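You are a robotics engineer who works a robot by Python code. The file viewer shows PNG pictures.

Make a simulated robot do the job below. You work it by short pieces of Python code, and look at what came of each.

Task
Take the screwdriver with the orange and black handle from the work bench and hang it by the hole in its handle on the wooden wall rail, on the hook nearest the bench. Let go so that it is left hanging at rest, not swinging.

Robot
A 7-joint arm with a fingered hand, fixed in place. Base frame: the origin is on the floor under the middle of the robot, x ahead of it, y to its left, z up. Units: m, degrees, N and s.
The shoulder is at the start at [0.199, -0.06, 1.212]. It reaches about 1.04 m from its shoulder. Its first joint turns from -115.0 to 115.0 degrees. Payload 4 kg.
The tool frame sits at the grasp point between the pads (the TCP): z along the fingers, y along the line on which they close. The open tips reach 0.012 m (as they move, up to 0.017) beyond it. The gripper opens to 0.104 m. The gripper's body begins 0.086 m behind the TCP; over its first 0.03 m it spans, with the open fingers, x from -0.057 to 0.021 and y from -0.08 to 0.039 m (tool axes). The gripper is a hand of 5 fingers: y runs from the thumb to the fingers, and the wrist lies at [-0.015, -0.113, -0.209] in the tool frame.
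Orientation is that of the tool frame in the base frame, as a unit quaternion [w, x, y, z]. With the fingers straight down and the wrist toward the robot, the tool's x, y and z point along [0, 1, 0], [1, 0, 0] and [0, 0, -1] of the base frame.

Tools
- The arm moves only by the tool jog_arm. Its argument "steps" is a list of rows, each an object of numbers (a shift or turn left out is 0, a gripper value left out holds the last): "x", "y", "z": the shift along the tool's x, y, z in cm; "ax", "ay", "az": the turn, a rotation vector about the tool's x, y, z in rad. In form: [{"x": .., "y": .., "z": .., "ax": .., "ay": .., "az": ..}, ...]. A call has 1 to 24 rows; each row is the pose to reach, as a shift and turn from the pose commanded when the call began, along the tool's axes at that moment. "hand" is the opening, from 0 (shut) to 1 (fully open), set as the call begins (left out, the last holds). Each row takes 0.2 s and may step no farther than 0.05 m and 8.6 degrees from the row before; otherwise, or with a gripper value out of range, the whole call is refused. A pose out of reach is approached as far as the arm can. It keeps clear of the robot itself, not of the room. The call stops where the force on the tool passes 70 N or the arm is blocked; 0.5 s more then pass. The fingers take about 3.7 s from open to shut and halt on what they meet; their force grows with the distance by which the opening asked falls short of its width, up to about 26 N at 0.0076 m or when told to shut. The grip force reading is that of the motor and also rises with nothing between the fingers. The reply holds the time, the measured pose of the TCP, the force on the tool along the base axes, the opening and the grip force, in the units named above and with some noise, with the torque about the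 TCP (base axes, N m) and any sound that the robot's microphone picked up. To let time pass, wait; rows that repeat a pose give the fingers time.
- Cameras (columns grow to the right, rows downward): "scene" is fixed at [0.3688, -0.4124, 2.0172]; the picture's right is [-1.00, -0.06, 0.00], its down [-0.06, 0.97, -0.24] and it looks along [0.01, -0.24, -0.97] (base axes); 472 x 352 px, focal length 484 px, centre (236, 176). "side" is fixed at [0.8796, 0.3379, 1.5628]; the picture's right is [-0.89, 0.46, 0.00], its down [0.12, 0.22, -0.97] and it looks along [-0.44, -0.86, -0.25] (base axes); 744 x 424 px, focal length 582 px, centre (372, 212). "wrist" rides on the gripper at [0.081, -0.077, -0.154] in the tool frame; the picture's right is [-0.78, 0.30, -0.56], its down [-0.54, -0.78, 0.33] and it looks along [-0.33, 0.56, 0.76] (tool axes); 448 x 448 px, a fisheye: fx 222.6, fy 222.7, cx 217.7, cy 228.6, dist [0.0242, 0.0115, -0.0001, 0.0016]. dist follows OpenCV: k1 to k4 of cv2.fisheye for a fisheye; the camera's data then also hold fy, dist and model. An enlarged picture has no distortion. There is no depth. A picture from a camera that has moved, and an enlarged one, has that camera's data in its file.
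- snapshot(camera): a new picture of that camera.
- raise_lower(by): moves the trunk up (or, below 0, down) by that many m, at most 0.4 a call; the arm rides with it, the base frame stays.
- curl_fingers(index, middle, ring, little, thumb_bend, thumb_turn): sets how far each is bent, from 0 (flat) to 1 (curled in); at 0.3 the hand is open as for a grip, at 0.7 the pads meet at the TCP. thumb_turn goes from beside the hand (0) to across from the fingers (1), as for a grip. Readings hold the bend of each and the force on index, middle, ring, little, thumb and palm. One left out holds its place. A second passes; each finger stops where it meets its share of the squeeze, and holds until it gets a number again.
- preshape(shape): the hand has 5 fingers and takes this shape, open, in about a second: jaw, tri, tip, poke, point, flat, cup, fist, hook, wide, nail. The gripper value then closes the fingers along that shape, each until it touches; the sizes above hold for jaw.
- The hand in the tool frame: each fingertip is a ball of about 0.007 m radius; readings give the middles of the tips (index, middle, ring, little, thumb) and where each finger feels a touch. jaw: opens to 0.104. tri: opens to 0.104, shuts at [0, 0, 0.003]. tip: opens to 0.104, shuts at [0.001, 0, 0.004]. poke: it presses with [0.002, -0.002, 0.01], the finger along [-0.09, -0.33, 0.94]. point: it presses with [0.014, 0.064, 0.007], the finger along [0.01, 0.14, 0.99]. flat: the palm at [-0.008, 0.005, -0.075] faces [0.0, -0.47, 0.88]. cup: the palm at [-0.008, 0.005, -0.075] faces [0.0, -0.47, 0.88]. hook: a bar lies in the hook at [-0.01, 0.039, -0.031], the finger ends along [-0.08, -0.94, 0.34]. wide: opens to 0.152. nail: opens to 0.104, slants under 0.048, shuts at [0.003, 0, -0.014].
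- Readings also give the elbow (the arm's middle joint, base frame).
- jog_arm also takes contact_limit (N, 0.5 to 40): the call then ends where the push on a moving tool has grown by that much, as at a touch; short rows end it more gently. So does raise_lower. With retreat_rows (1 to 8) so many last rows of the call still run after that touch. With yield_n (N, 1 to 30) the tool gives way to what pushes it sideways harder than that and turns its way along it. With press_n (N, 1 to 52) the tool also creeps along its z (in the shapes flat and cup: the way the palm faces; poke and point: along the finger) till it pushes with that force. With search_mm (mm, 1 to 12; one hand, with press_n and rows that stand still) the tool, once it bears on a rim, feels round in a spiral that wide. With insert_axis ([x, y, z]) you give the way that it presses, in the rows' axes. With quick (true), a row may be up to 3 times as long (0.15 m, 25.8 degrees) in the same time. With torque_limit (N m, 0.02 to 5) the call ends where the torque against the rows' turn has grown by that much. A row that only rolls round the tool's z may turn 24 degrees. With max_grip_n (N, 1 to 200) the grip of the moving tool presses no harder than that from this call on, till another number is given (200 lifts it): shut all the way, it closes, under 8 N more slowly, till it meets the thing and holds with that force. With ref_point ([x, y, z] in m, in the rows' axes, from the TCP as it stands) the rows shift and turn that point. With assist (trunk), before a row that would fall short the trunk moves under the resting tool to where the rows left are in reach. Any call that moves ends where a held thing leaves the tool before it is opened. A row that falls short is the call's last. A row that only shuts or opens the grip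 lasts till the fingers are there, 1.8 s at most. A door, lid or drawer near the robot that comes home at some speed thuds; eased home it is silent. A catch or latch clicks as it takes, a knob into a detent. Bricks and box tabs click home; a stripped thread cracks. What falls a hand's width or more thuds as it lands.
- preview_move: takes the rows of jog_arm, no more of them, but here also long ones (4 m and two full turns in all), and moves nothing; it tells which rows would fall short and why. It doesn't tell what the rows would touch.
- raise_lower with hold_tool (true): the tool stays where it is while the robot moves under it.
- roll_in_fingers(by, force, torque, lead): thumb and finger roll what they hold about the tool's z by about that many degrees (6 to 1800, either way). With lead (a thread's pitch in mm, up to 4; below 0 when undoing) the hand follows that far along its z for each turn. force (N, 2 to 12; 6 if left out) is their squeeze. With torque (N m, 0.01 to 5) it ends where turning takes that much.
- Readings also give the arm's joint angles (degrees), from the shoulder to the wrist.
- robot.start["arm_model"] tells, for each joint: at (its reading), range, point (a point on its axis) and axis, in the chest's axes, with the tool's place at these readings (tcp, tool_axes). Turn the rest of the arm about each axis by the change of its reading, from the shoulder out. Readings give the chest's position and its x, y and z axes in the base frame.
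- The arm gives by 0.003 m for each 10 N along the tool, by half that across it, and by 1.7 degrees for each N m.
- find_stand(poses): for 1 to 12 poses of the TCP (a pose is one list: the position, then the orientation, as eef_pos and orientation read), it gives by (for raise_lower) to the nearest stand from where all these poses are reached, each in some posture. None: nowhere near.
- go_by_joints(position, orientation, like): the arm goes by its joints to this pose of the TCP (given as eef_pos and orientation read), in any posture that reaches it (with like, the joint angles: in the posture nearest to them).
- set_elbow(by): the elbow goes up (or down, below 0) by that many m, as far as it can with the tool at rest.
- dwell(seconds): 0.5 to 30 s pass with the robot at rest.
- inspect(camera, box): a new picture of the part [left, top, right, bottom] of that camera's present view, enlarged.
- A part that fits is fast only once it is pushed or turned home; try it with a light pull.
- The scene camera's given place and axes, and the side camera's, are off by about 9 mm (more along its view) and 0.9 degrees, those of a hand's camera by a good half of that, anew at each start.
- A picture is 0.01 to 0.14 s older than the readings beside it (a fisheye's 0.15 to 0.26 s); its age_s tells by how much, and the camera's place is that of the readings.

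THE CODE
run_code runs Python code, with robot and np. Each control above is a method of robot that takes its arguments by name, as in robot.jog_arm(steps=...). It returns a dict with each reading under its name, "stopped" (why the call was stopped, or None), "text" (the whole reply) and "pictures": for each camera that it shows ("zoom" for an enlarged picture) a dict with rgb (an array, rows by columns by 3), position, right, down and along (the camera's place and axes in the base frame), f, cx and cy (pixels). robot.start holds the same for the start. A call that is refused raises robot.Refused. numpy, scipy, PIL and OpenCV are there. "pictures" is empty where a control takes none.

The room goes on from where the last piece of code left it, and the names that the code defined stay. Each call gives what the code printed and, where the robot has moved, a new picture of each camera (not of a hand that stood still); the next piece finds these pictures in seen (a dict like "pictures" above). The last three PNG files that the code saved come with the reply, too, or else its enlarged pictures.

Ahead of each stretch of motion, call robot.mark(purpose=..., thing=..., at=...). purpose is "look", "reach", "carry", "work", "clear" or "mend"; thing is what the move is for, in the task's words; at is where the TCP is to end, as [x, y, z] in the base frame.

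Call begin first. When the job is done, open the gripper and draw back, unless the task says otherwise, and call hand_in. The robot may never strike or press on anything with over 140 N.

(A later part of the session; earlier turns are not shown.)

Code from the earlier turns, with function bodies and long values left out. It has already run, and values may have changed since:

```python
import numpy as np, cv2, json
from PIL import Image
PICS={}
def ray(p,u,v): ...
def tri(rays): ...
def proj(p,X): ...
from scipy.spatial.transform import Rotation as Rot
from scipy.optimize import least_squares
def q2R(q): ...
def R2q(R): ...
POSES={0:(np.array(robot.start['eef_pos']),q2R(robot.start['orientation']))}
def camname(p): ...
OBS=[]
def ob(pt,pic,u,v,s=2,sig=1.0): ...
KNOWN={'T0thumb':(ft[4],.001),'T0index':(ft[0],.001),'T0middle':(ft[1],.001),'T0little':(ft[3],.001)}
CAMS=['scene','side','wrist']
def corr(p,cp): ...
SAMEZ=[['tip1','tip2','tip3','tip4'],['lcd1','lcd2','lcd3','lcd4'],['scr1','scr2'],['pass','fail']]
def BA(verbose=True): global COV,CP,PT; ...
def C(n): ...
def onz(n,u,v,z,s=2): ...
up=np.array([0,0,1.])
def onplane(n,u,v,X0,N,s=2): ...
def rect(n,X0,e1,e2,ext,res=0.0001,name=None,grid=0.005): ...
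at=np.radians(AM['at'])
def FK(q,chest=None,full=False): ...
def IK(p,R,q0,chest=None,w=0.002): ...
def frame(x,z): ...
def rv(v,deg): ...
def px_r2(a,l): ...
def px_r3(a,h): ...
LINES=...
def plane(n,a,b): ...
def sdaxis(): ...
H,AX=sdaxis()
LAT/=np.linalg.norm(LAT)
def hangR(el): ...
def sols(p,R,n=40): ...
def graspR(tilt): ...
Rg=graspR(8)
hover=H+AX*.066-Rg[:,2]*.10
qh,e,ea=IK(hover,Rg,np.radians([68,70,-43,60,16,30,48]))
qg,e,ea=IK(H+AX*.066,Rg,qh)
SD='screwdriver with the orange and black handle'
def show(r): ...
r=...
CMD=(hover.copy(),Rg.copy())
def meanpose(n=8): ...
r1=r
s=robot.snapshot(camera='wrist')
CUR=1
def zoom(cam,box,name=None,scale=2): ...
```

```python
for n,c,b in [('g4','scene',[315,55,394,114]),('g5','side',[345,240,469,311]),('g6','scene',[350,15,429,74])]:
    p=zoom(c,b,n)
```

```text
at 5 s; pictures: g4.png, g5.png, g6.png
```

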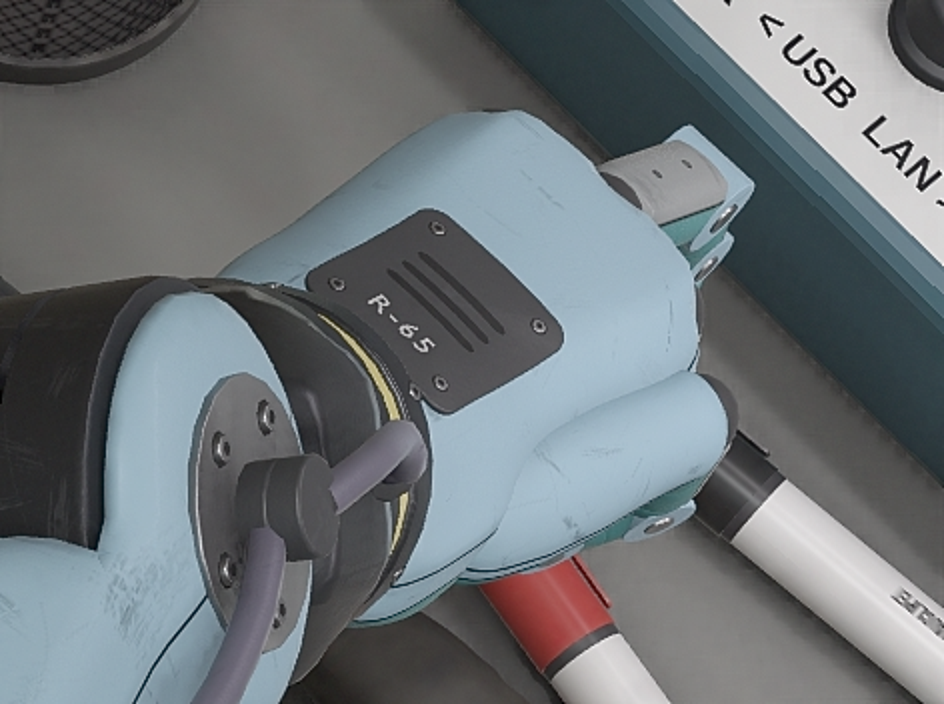

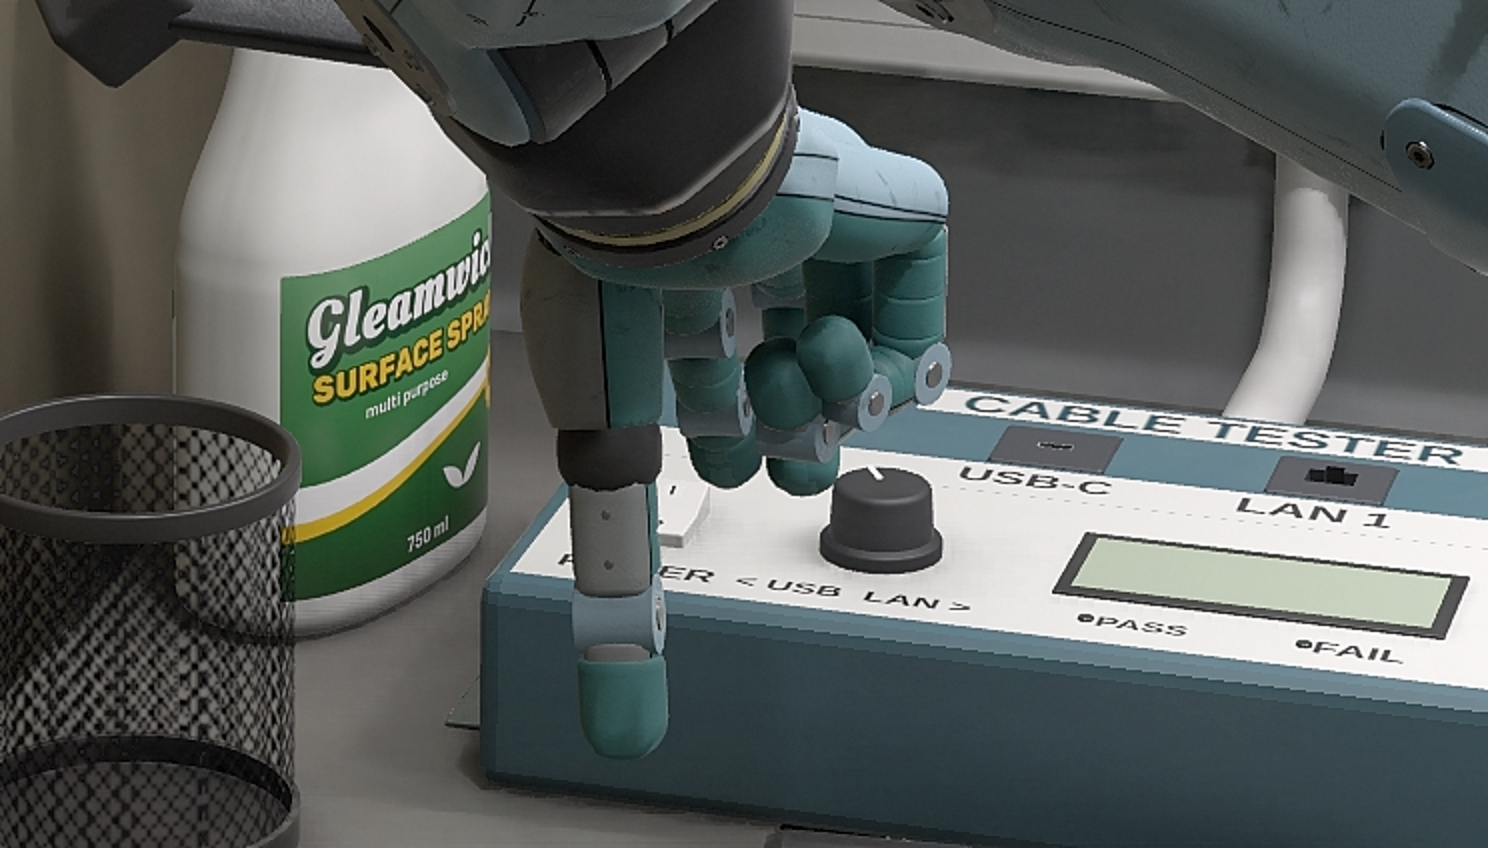

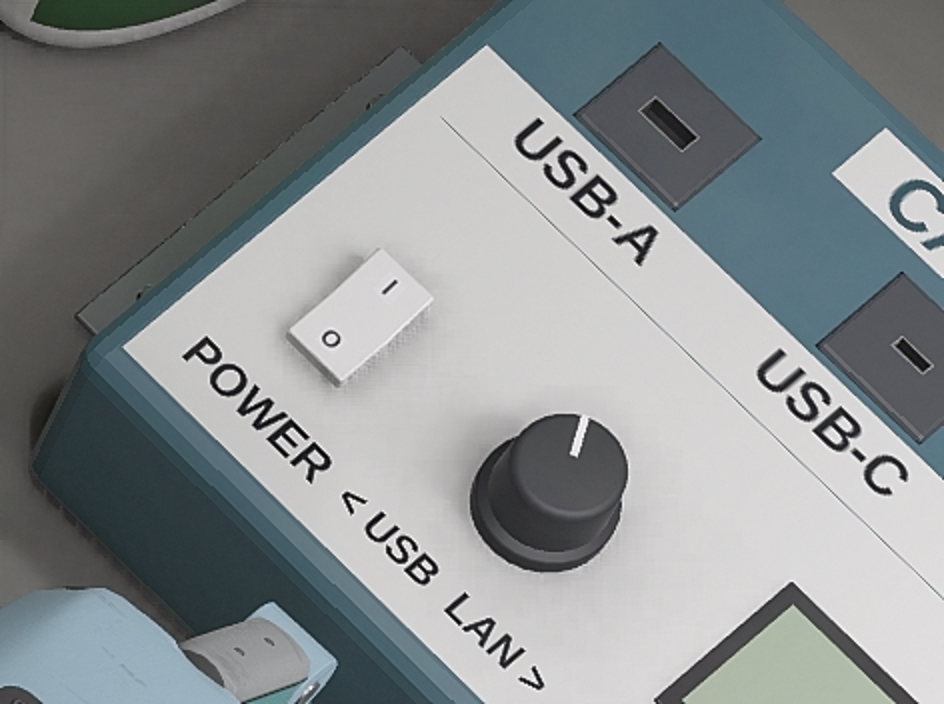

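```python
ob('sdtip','g1',128,216,sig=1.5);ob('hole','g1',807,561,sig=1.2)
ob('T1tdip','g1',726,656,sig=1)
OBS.pop()
ob('T1t1','g1',870,678);ob('T1t1','g5',606,515);ob('T1t2','g1',823,706);ob('T1t2','g5',608,565)
ob('T1thumb','g5',623,720,sig=4);ob('T1thumb','g1',698,735,sig=6)
KNOWN['T1thumb']=(np.array(r1['fingertips'][4]),.001)
ob('swO','g2',178,232);ob('swO','g6',331,339);ob('swO','e2',237,343);ob('swO','d1',725,587)
ob('swI','g2',209,183);ob('swI','g6',390,287);ob('swI','e2',254,311);ob('swI','d1',743,628)
ob('usbA','g2',319,72);ob('usbA','g6',668,124);ob('usbA','e2',368,236);ob('usbA','d1',783,827)
ob('usbC','g2',534,271);ob('usbC','g6',911,354);ob('usbC','e2',637,267)
ob('lab','g2',428,128);ob('lab','g6',832,174);ob('lab','e2',499,229)
ob('lcd2','g2',566,474);ob('fail','g2',717,773);ob('lcd4','g2',803,783)
ob('key','g3',337,596);ob('phport','g3',584,405)
ob('Tpl1','g4',438,229);ob('Tpl2','g4',539,326);ob('Tpl3','g4',337,285);ob('Tpl3','c2',832,80)
def BA(verbose=True,showp=None):
    global CP,PT,COV,DP
    names=sorted({o[0] for o in OBS});used=sorted({o[1] for o in OBS});poses=sorted({PICS[n]['pose'] for n in used})
    npz=18+6*len(poses)
    x0=[np.zeros(npz)]
    for n in names:
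        if n in KNOWN: x0.append(KNOWN[n][0]);continue
        rs=[]
        for o in OBS:
            if o[0]==n:
                p=PICS[o[1]];a,d=ray(p,o[2],o[3])
                if n[0]=='T':
                    t,R=POSES[p['pose']];a=R.T@(a-t);d=R.T@d
                rs.append((a,d))
        x0.append(tri(rs)[0])
    x0=np.concatenate(x0)
    def f(x):
        cp=x[:18].reshape(3,6);dp=dict(zip(poses,x[18:npz].reshape(-1,6)));pt=dict(zip(names,x[npz:].reshape(-1,3)))
        Cs={n:corr2(PICS[n],cp,dp) for n in used}
        PS={k:pose(k,dp) for k in poses}
        r=[]
        for n,pic,u,v,s in OBS:
            X=pt[n]
            if n[0]=='T':
                t,R=PS[PICS[pic]['pose']];X=t+R@X
            r+=list((proj(Cs[pic],X)-[u,v])/s)
        for i in range(3):
            k=1 if i<2 else .6
            r+=list(cp[i,:3]/(np.array([.006,.006,.009])*k))+list(cp[i,3:]/(np.radians(.55)*k))
        for k in poses:r+=list(dp[k][:3]/.0004)+list(dp[k][3:]/np.radians(.08))
        for n,(X,s) in KNOWN.items():
            if n in pt:r+=list((pt[n]-X)/s)
        for g in SAMEZ:
            z=np.array([pt[n][2] for n in g]);r+=list((z-z.mean())/.0002)
        r+=list((pt['tip1']-2*pt['tip2']+pt['tip3'])/.0003)+list((pt['tip2']-2*pt['tip3']+pt['tip4'])/.0003)
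        return np.array(r)
    s=least_squares(f,x0,x_scale=.001,max_nfev=12)
    CP=s.x[:18].reshape(3,6);PT=dict(zip(names,s.x[npz:].reshape(-1,3)));DP=dict(zip(poses,s.x[18:npz].reshape(-1,6)))
    COV=np.linalg.inv(s.jac.T@s.jac);sd=np.sqrt(np.diag(COV))
    r=f(s.x)
    print('cost',s.cost,len(r)-len(x0))
    for i in range(3):print(CAMS[i],CP[i,:3]*1000,np.degrees(CP[i,3:]),'sd',sd[6*i:6*i+3]*1000,np.degrees(sd[6*i+3:6*i+6]))
    for k in poses:print('pose',k,DP[k][:3]*1000,np.degrees(DP[k][3:]))
    for i,n in enumerate(names):
        if showp is None or n in showp:print(n,PT[n],(sd[npz+3*i:npz+3+3*i]*1000).round(1))
    for i,o in enumerate(OBS):
        if np.abs(r[2*i:2*i+2]).max()>2:print('res',o,r[2*i:2*i+2])
def pose(k,dp=None):
    dp=DP if dp is None else dp
    t,R=POSES[k]
    if k in dp: return t+dp[k][:3],Rot.from_rotvec(dp[k][3:]).as_matrix()@R
    return t,R
def corr2(p,cp,dp):
    q=corr(p,cp)
    if p['cam']=='wrist' and p['pose'] in dp:
        d=dp[p['pose']];t=POSES[p['pose']][0];M=Rot.from_rotvec(d[3:]).as_matrix()
        q['position']=t+d[:3]+M@(q['position']-t)
        for k in('right','down','along'):q[k]=M@q[k]
    return q
def C(n): return corr2(PICS[n],CP,DP)
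BA(showp=['hole','sdtip','tip1','tip4','key','scr1','T0thumb','T1thumb','T0index','Tpl1'])
for n in ('d1','g1'):
    p=PICS[n];t,R=POSES[p['pose']];print(R.T@(p['position']-t),R.T@p['right'],R.T@p['along'])
LINES['sd']=LINES['sd'][:2]+[('g1',np.array([196,251.5])/2,np.array([515,423])/2)]
H,AX=sdaxis();LAT=np.cross(up,AX);LAT/=np.linalg.norm(LAT)
print(H,AX,'hole top rel',(PT['hole']-H)@LAT,(PT['hole']-H)[2])
for l in LINES['sd']:
    o,N=plane(*l);print((H-o)@N,(H+AX*.18-o)@N)
zb=H[2]-.0164;print('bench',zb)
ms=[onz('z1',*LINES['red'][0][1],zb+.0085,1),onz('z1',*LINES['red'][0][2],zb+.009,1),onz('g1',727,422,zb+.009),onz('g1',620,332,zb+.009)]
for m in ms:print((m-H)@AX,(m-H)@LAT)
```

```text
cost 21.009974740351204 135
scene [-14.1052  -0.6258  -0.6378] [-0.1981 -0.3175 -0.4201] sd [0.9597 1.1307 1.6971] [0.067  0.0624 0.1469]
side [ -2.3388  -0.7952 -11.2739] [ 0.0472  0.1251 -0.0673] sd [3.0813 1.3634 2.2111] [0.0494 0.1369 0.0882]
wrist [-0.0441  5.1515 -0.8867] [ 0.2886 -0.2112  0.0773] sd [0.7605 0.9211 0.9998] [0.1069 0.0906 0.1224]
pose 0 [-0.0417  0.0242 -0.1781] [ 0.0331 -0.0373  0.0008]
pose 1 [-0.0397 -0.0393  0.1672] [ 0.0273 -0.0088  0.0062]
T0index [0.0064 0.0589 0.003 ] [0.8 0.8 0.9]
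T0thumb [ 0.0004 -0.0599  0.0017] [0.9 0.9 0.9]
T1thumb [-0.0003 -0.0602  0.0018] [0.8 0.9 0.9]
Tpl1 [-0.0007  0.0004 -0.1157] [0.6 0.6 1.1]
hole [ 0.111  -0.825   0.9117] [0.7 0.7 1.2]
key [ 0.0124 -0.6527  0.8853] [0.6 0.6 1.2]
scr1 [-0.1189 -0.8411  0.8831] [1.  1.2 1.3]
sdtip [ 0.2427 -0.9622  0.8857] [1.1 1.2 1.6]
tip1 [ 0.6021 -0.6374  1.3185] [0.9 1.3 1.2]
tip4 [ 0.9208 -0.3198  1.3185] [1.6 2.1 1.2]
[ 0.0821 -0.0765 -0.1546] [-0.7762  0.2954 -0.5571] [-0.3353  0.5549  0.7613]
[ 0.0827 -0.077  -0.1544] [-0.7779  0.2945 -0.5551] [-0.3344  0.5538  0.7626]
[ 0.1083 -0.8265  0.8965] [ 0.703  -0.7091 -0.0555] hole top rel 0.0030024819016408757 0.015242096724006449
-0.0001651707939337535 -0.00014067889714941626
-9.666352264154929e-06 -8.233003811238845e-06
-0.00017257880137707817 -0.00014698842858882125
bench 0.8800906619195178
-0.049611091789758116 -0.02415604041255682
0.067131461852941 -0.04276947059940277
0.027443086351782334 -0.03643699514746667
0.0715453325338496 -0.04319383024213156
at 5 s; pictures: none, as the robot has not moved
```

```python
def rows_to(wps,base):
    p0,R0_=base;rows=[]
    for p,R in wps:
        d=R0_.T@(p-p0)*100;a=Rot.from_matrix(R0_.T@R).as_rotvec()
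        rows.append(dict(x=float(d[0]),y=float(d[1]),z=float(d[2]),ax=float(a[0]),ay=float(a[1]),az=float(a[2])))
    return rows
def line(a,b,n,ease=True):
    out=[];w=Rot.from_matrix(a[1].T@b[1]).as_rotvec()
    for i in range(1,n+1):
        s=i/n
        if ease:s=s*s*(3-2*s)
        out.append((a[0]+(b[0]-a[0])*s,a[1]@Rot.from_rotvec(w*s).as_matrix()))
    return out
RD={1:r1}
def note_pose(r):
    global CUR
    CUR+=1;POSES[CUR]=(np.array(r['eef_pos']),q2R(r['orientation']));RD[CUR]=r
def go(wps,**kw):
    global CMD
    r=robot.jog_arm(steps=rows_to(wps,CMD),**kw);note_pose(r)
    CMD=wps[-1] if not r['stopped'] else POSES[CUR]
    print(r['text']);print('pose',CUR,'err',(POSES[CUR][0]-wps[-1][0])*1000,np.degrees(Rot.from_matrix(wps[-1][1].T@POSES[CUR][1]).as_rotvec()))
    return r
Rg=graspR(6)
Gc=H+AX*.065
pre=Gc-Rg[:,2]*.038
r=go(line(CMD,(pre,Rg),12),hand=0.35)
```

```text
clock: 8.2
eef_pos: [0.1584, -0.872, 0.9305]
orientation: [0.039, 0.923, -0.381, -0.045]
contact_force: [0.6, -0.1, -0.3]
ft_torque: [0.0, -0.03, 0.05]
width: 0.0377
grasp_force: 0.1
shape: tri
bend: [0.56, 0.56, 0.95, 0.96, 0.55, 1.0]
finger forces: [0.1, 0.0, 0.0, 0.0, 0.0, 0.0]
fingertips: [[0.0089, 0.0247, 0.0039], [-0.0087, 0.0248, 0.0045], [-0.0244, -0.0076, -0.0553], [-0.0367, -0.008, -0.0618], [0.0008, -0.0272, 0.0028]]
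joint angles: [63.5, 75.8, -48.3, 65.1, 15.9, 26.0, 50.6]
elbow: [0.3614, -0.4458, 1.2914]
joints allow a turn about the tool's z of: [40.0, -90.0]
trunk travel left (down, up): [-0.747, 0.163]
chest position: [0.2007, -0.0017, 1.2102]
chest axes: [[1.0, 0.0, -0.0006], [0.0, 1.0, 0.0016], [0.0006, -0.0016, 1.0]]
pose 2 err [ 0.1322 -0.7083 -0.1178] [-0.1182  0.1472 -0.2092]
at 8 s; pictures: scene, wrist, side
```

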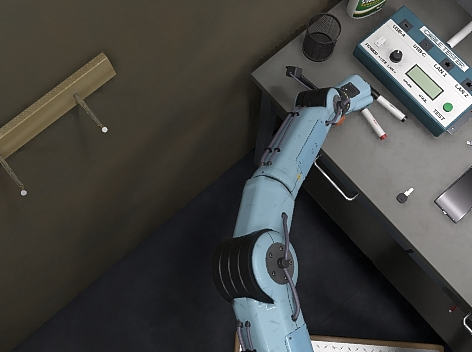

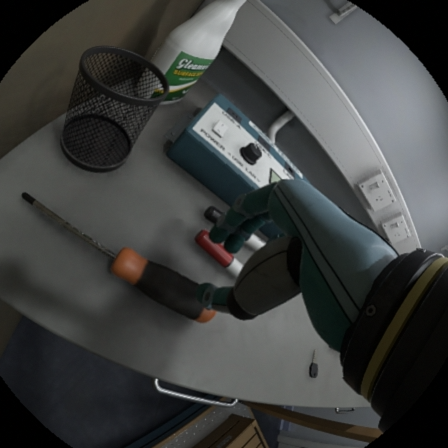

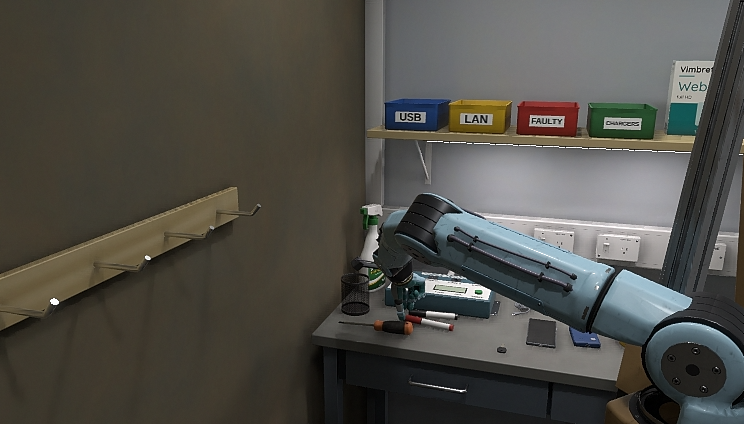

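```python
for n,c,b in [('h1','wrist',[15,160,225,370]),('h2','side',[325,285,449,356]),('h3','scene',[270,50,370,125])]:
    p=zoom(c,b,n)
```

```text
at 8 s; pictures: h1.png, h2.png, h3.png
```

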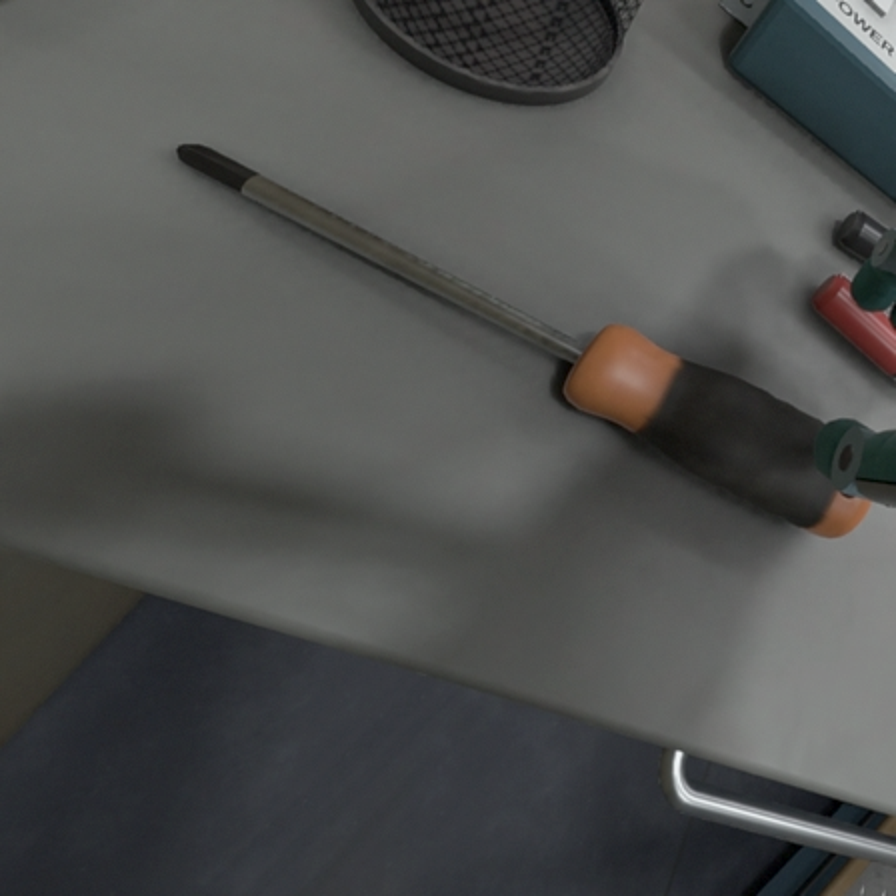

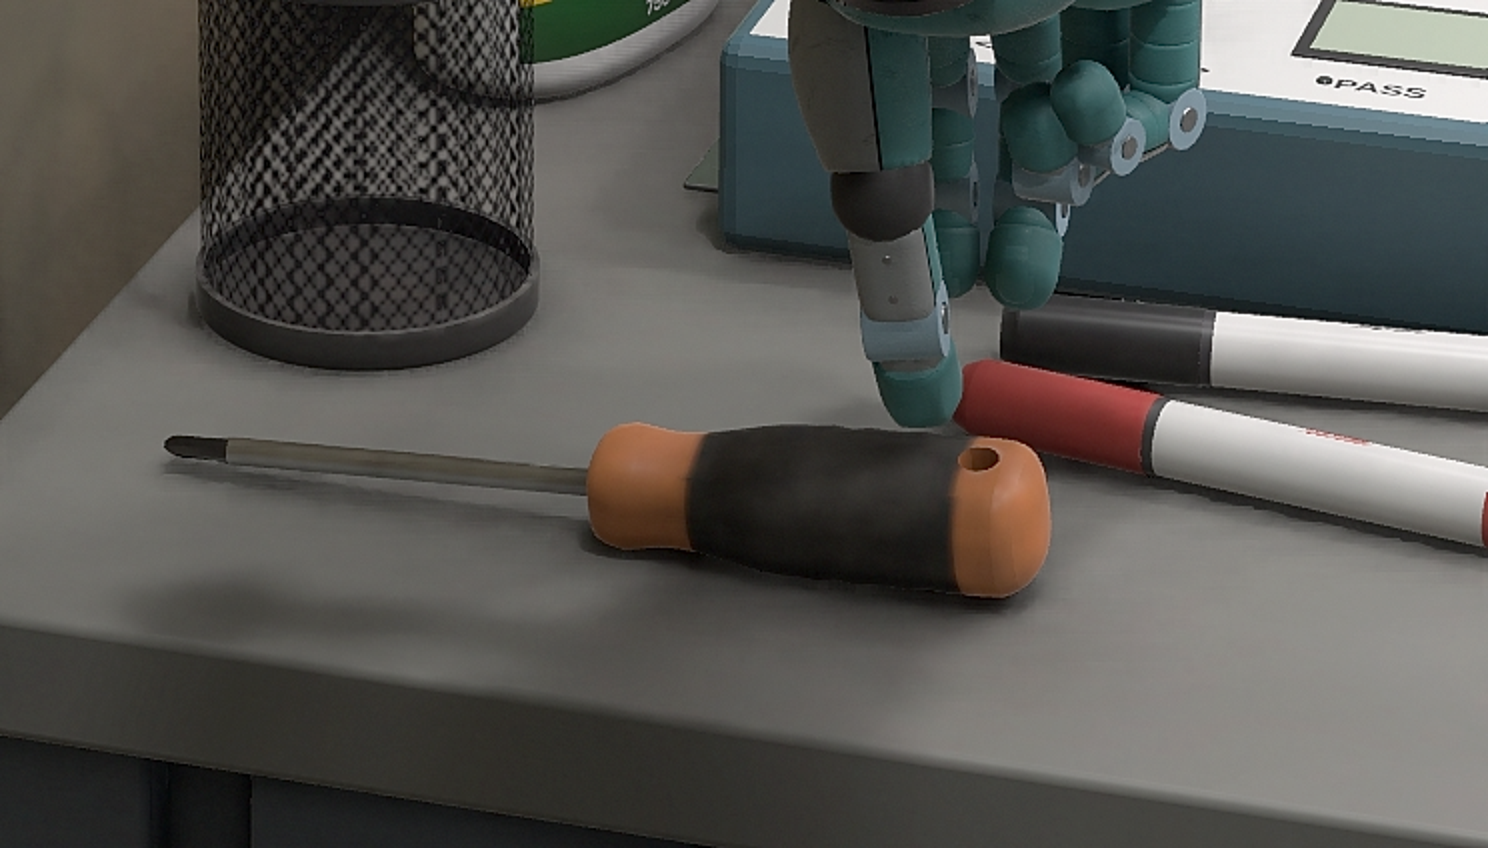

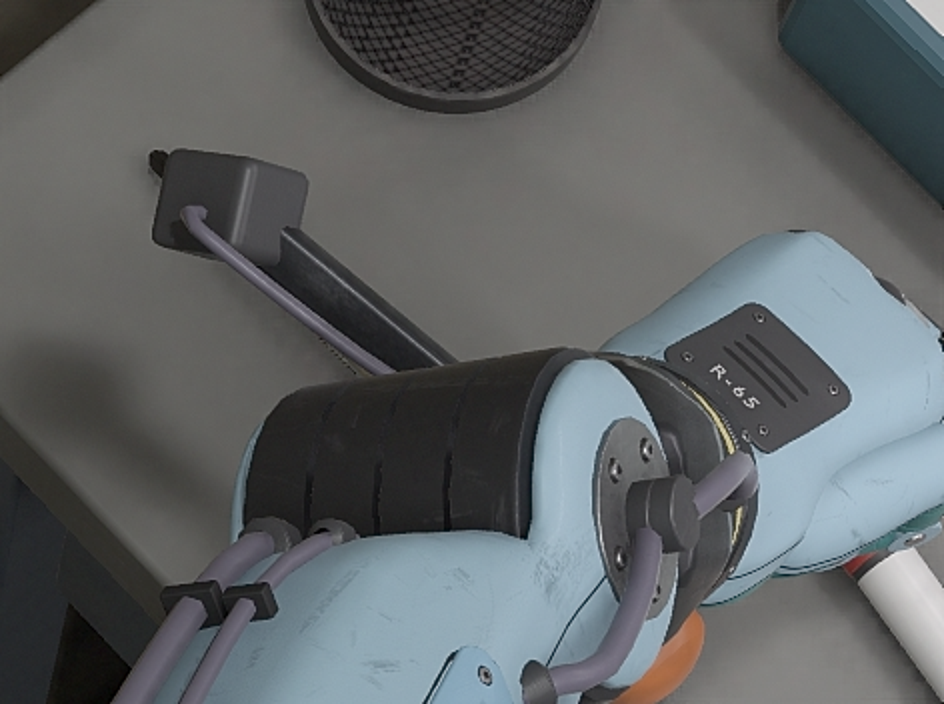

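```python
ob('sdtipB','h1',177,151,sig=1.5);ob('sdtipB','h2',164,445,sig=1.5);ob('sdtipB','h3',153,152,sig=1.5)
ob('Tpl1','h3',760,318);ob('Tpl2','h3',833,389);ob('Tpl3','h3',687,357);ob('Tpl4','h3',763,430);ob('Tpl4','g4',440,383)
BA(showp=['sdtipB','sdtip','hole','tip1'])
Hold,AXold=H.copy(),AX.copy()
LINES['sd']=[('h1',np.array([249,184])/2,np.array([575,352])/2),('h2',np.array([227,450])/2,np.array([975,516.5])/2)]
holeB=onz('h2',978,459,PT['hole'][2]);print(holeB,holeB-PT['hole'],PT['sdtipB']-PT['sdtip'])
PT['hole']=holeB
H,AX=sdaxis();LAT=np.cross(up,AX);LAT/=np.linalg.norm(LAT)
print(H,AX,'hole top rel',(holeB-H)@LAT,(holeB-H)[2],'tip',(PT['sdtipB']-H)@AX,(PT['sdtipB']-H)@LAT, H-Hold)
p=zoom('side',[325,285,449,356],'h2b',0);print(np.abs(cv2.blur(p['rgb'],(5,5)).astype(int)-cv2.blur(PICS['h2']['rgb'],(5,5))).max())
print('cup',onz('h2',368,275,.885),onz('h3',455,-30,.885))
```

```text
cost 29.187703815124713 145
scene [-14.3971  -1.1619  -0.5755] [-0.2524 -0.2813 -0.5056] sd [0.9298 1.1184 1.688 ] [0.0647 0.0596 0.1439]
side [ -1.1327  -1.0614 -11.4807] [ 0.0166  0.0733 -0.1581] sd [3.0529 1.3603 2.1768] [0.0486 0.1349 0.0838]
wrist [ 0.0715  4.6389 -0.8602] [ 0.2381 -0.2714  0.0605] sd [0.7531 0.8998 0.9963] [0.1047 0.0867 0.1211]
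pose 0 [-0.0292  0.024  -0.1603] [ 0.0253 -0.0426  0.0221]
pose 1 [-0.004  -0.1623  0.0589] [0.1097 0.0335 0.0001]
pose 2 [-0.0449  0.1229  0.0888] [-0.0842 -0.0561 -0.0178]
hole [ 0.1106 -0.8251  0.9112] [0.7 0.6 1.2]
sdtip [ 0.2425 -0.9625  0.8848] [1.  1.2 1.5]
sdtipB [ 0.2998 -0.9773  0.8842] [1.  1.3 1.6]
tip1 [ 0.6021 -0.6371  1.318 ] [0.8 1.3 1.1]
res ('sdtipB', 'h1', 88.5, 75.5, 1.5) [-0.6687 -2.0538]
[ 0.1694 -0.8401  0.9112] [ 0.0588 -0.0151  0.    ] [ 0.0573 -0.0148 -0.0006]
[ 0.1659 -0.8424  0.8958] [ 0.7052 -0.7067 -0.0561] hole top rel 0.00402821090438856 0.015477306872591856 tip 0.1904280240063273 -0.0005555585183246037 [ 0.0577 -0.0159 -0.0007]
2
cup [ 0.2192 -1.0405  0.885 ] [ 0.2199 -1.0381  0.885 ]
at 8 s; pictures: 049_zoom.png
```

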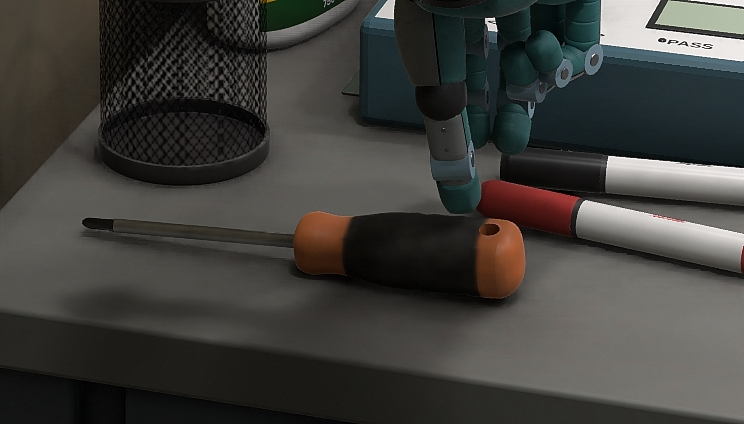

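```python
H=H+np.array([.0003,.0005,0])
Rg=graspR(6);Gc=H+AX*.064
grasp=Gc-Rg@np.array([0,-.0012,.0025])
robot.mark(purpose='reach',thing=SD,at=[float(v) for v in grasp])
def bez(P,s):
    P=[np.array(p) for p in P]
    while len(P)>1:P=[a+(b-a)*s for a,b in zip(P[:-1],P[1:])]
    return P[0]
top=grasp-Rg[:,2]*.016
ctrl=[CMD[0],CMD[0]+up*.012+(top-CMD[0])*[.4,.4,0],top-Rg[:,2]*.03,top-Rg[:,2]*.02,top]
wps=[(bez(ctrl,s),Rg) for s in np.linspace(0,1,9)[1:]]
for p,_ in wps:print(Rg.T@(p-grasp))
r=go(wps)
r=go(line(CMD,(grasp,Rg),4,False),contact_limit=4)
for n,c,b in [('i1','wrist',[130,195,270,335]),('i2','side',[325,285,449,356])]:
    p=zoom(c,b,n)
```

```text
[-0.0404  0.0234 -0.0361]
[-0.0294  0.0173 -0.0397]
[-0.0193  0.0115 -0.0411]
[-0.0111  0.0066 -0.0402]
[-0.0052  0.0031 -0.0372]
[-0.0017  0.001  -0.0322]
[-0.0002  0.0001 -0.025 ]
[ 0.     0.    -0.016]
clock: 10.2
eef_pos: [0.2119, -0.8872, 0.9106]
orientation: [0.039, 0.923, -0.381, -0.045]
contact_force: [0.1, 0.2, 0.5]
ft_torque: [0.01, -0.01, 0.0]
width: 0.0377
grasp_force: 0.0
shape: tri
bend: [0.56, 0.56, 0.95, 0.96, 0.55, 1.0]
finger forces: [0.1, 0.1, 0.0, 0.1, 0.0, 0.0]
fingertips: [[0.0089, 0.0247, 0.0039], [-0.0087, 0.0248, 0.0045], [-0.0244, -0.0076, -0.0553], [-0.0367, -0.008, -0.0618], [0.0008, -0.0272, 0.0028]]
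joint angles: [61.4, 80.6, -50.4, 57.0, 16.1, 32.0, 56.3]
elbow: [0.3741, -0.4474, 1.2578]
joints allow a turn about the tool's z of: [30.0, -80.0]
trunk travel left (down, up): [-0.747, 0.163]
chest position: [0.2008, -0.0017, 1.2102]
chest axes: [[1.0, 0.0001, -0.0006], [-0.0001, 1.0, 0.0016], [0.0006, -0.0016, 1.0]]
pose 3 err [-0.7244  0.1221 -0.0578] [-0.108   0.162  -0.0205]
clock: 11.5
eef_pos: [0.2105, -0.8888, 0.8954]
orientation: [0.039, 0.923, -0.381, -0.045]
contact_force: [0.8, -0.2, 0.6]
ft_torque: [0.03, -0.05, -0.01]
width: 0.0378
grasp_force: 0.0
shape: tri
bend: [0.56, 0.56, 0.95, 0.96, 0.55, 1.0]
finger forces: [0.0, 0.1, 0.0, 0.1, 1.4, 0.0]
fingertips: [[0.0089, 0.0247, 0.0039], [-0.0087, 0.0248, 0.0045], [-0.0244, -0.0076, -0.0553], [-0.0367, -0.008, -0.0618], [0.0005, -0.0266, 0.0037]]
touch: [-, -, -, -, [0.0038, -0.0301, 0.0119]]
joint angles: [61.8, 82.2, -50.3, 55.9, 16.3, 31.6, 57.1]
elbow: [0.374, -0.4526, 1.2415]
joints allow a turn about the tool's z of: [30.0, -80.0]
trunk travel left (down, up): [-0.747, 0.163]
chest position: [0.2008, -0.0016, 1.2102]
chest axes: [[1.0, 0.0, -0.0006], [0.0, 1.0, 0.0015], [0.0006, -0.0015, 1.0]]
pose 4 err [-0.3101 -0.9283  0.6295] [-0.108   0.162  -0.0205]
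at 12 s; pictures: scene, wrist, side, i1.png, i2.png
```

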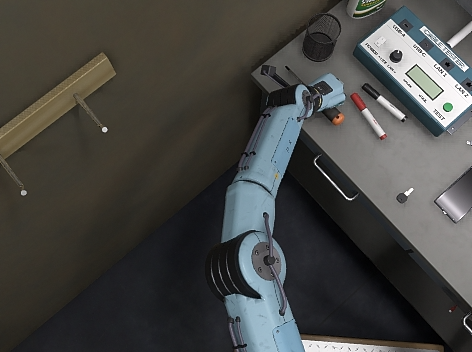

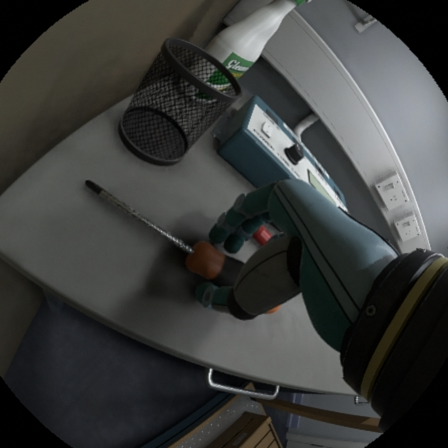

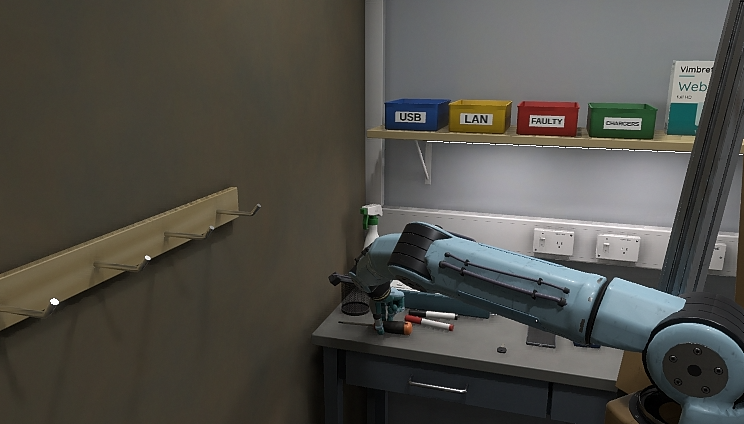

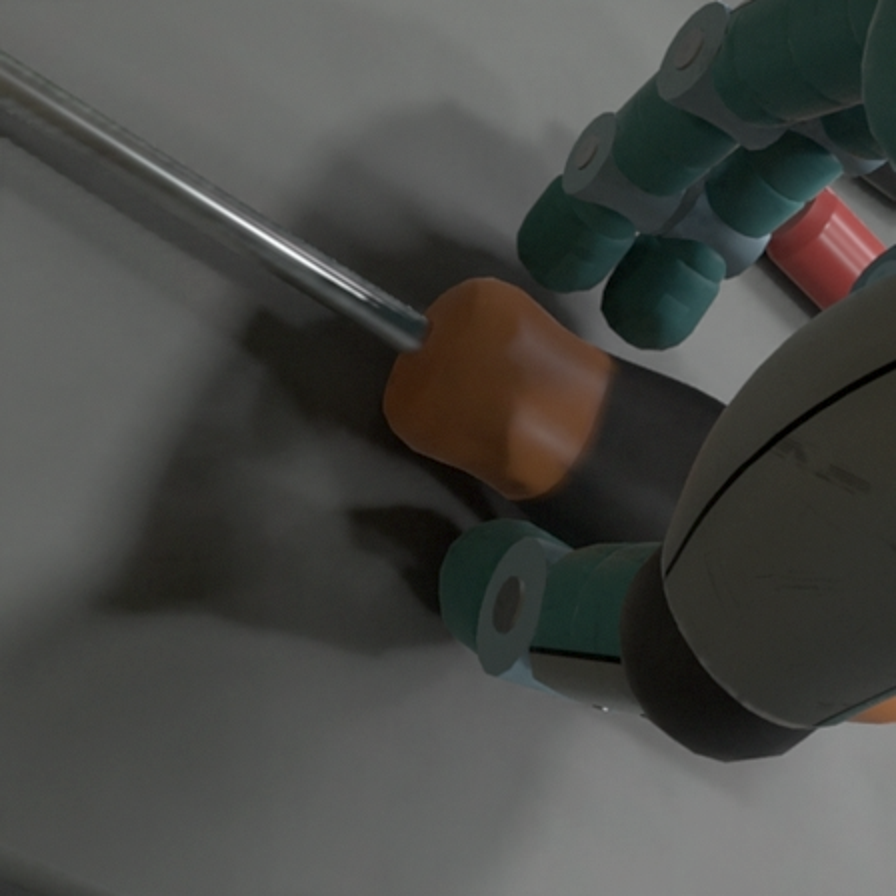

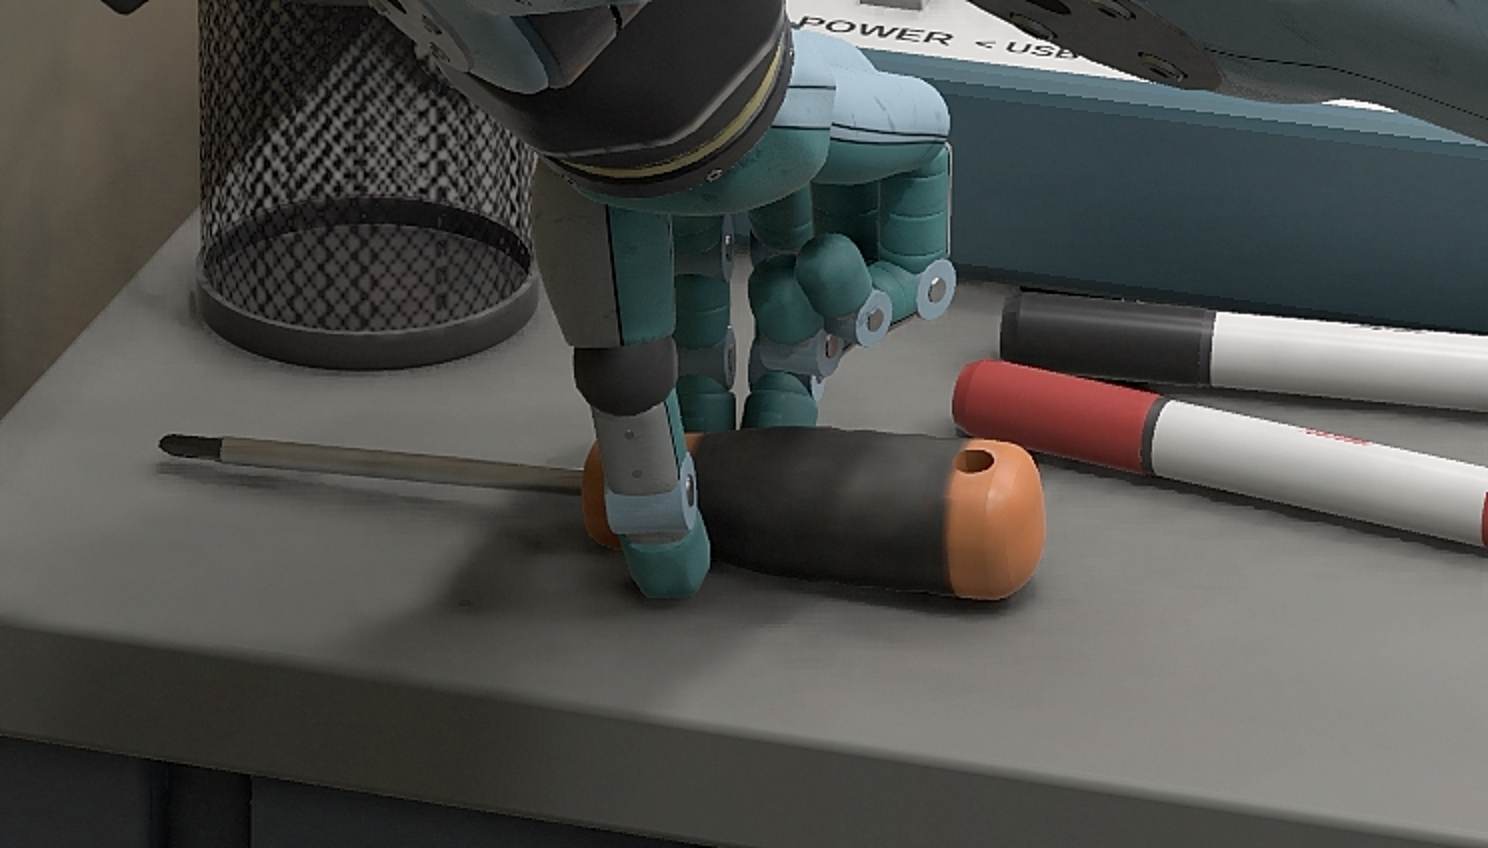

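```python
g2=(CMD[0]+up*.0003+LAT*.0008,Rg)
r=go([g2]*6,hand=0.0)
for n,c,b in [('j1','wrist',[130,195,270,335]),('j2','side',[325,285,449,356]),('j3','scene',[295,75,374,134])]:
    p=zoom(c,b,n)
```

```text
clock: 13.9
eef_pos: [0.2108, -0.8867, 0.8947]
orientation: [0.039, 0.923, -0.381, -0.045]
contact_force: [0.3, 0.2, 0.4]
mean force: [0.05, -0.5, -0.11]
ft_torque: [0.01, 0.02, 0.03]
width: 0.0188
grasp_force: 25.8
shape: tri
bend: [0.64, 0.62, 1.0, 1.0, 0.61, 1.0]
finger forces: [11.9, 12.3, 0.1, 0.0, 23.3, 0.0]
fingertips: [[0.0092, 0.0148, 0.0037], [-0.0088, 0.0163, 0.0049], [-0.0247, -0.0057, -0.064], [-0.0358, -0.0069, -0.07], [0.0003, -0.0187, 0.0035]]
touch: [[0.0099, 0.0109, 0.0042], [-0.0102, 0.012, 0.0045], -, -, [-0.0009, -0.0141, 0.0017]]
joint angles: [61.6, 82.2, -50.3, 56.3, 16.3, 31.4, 57.1]
elbow: [0.3732, -0.4478, 1.2432]
joints allow a turn about the tool's z of: [30.0, -80.0]
trunk travel left (down, up): [-0.747, 0.163]
chest position: [0.2008, -0.0017, 1.2102]
chest axes: [[1.0, 0.0, -0.0006], [0.0, 1.0, 0.0016], [0.0006, -0.0016, 1.0]]
pose 5 err [-0.5764  0.6066 -0.3705] [-0.108   0.162  -0.0205]
at 14 s; pictures: scene, wrist, side, j1.png, j2.png, j3.png
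```

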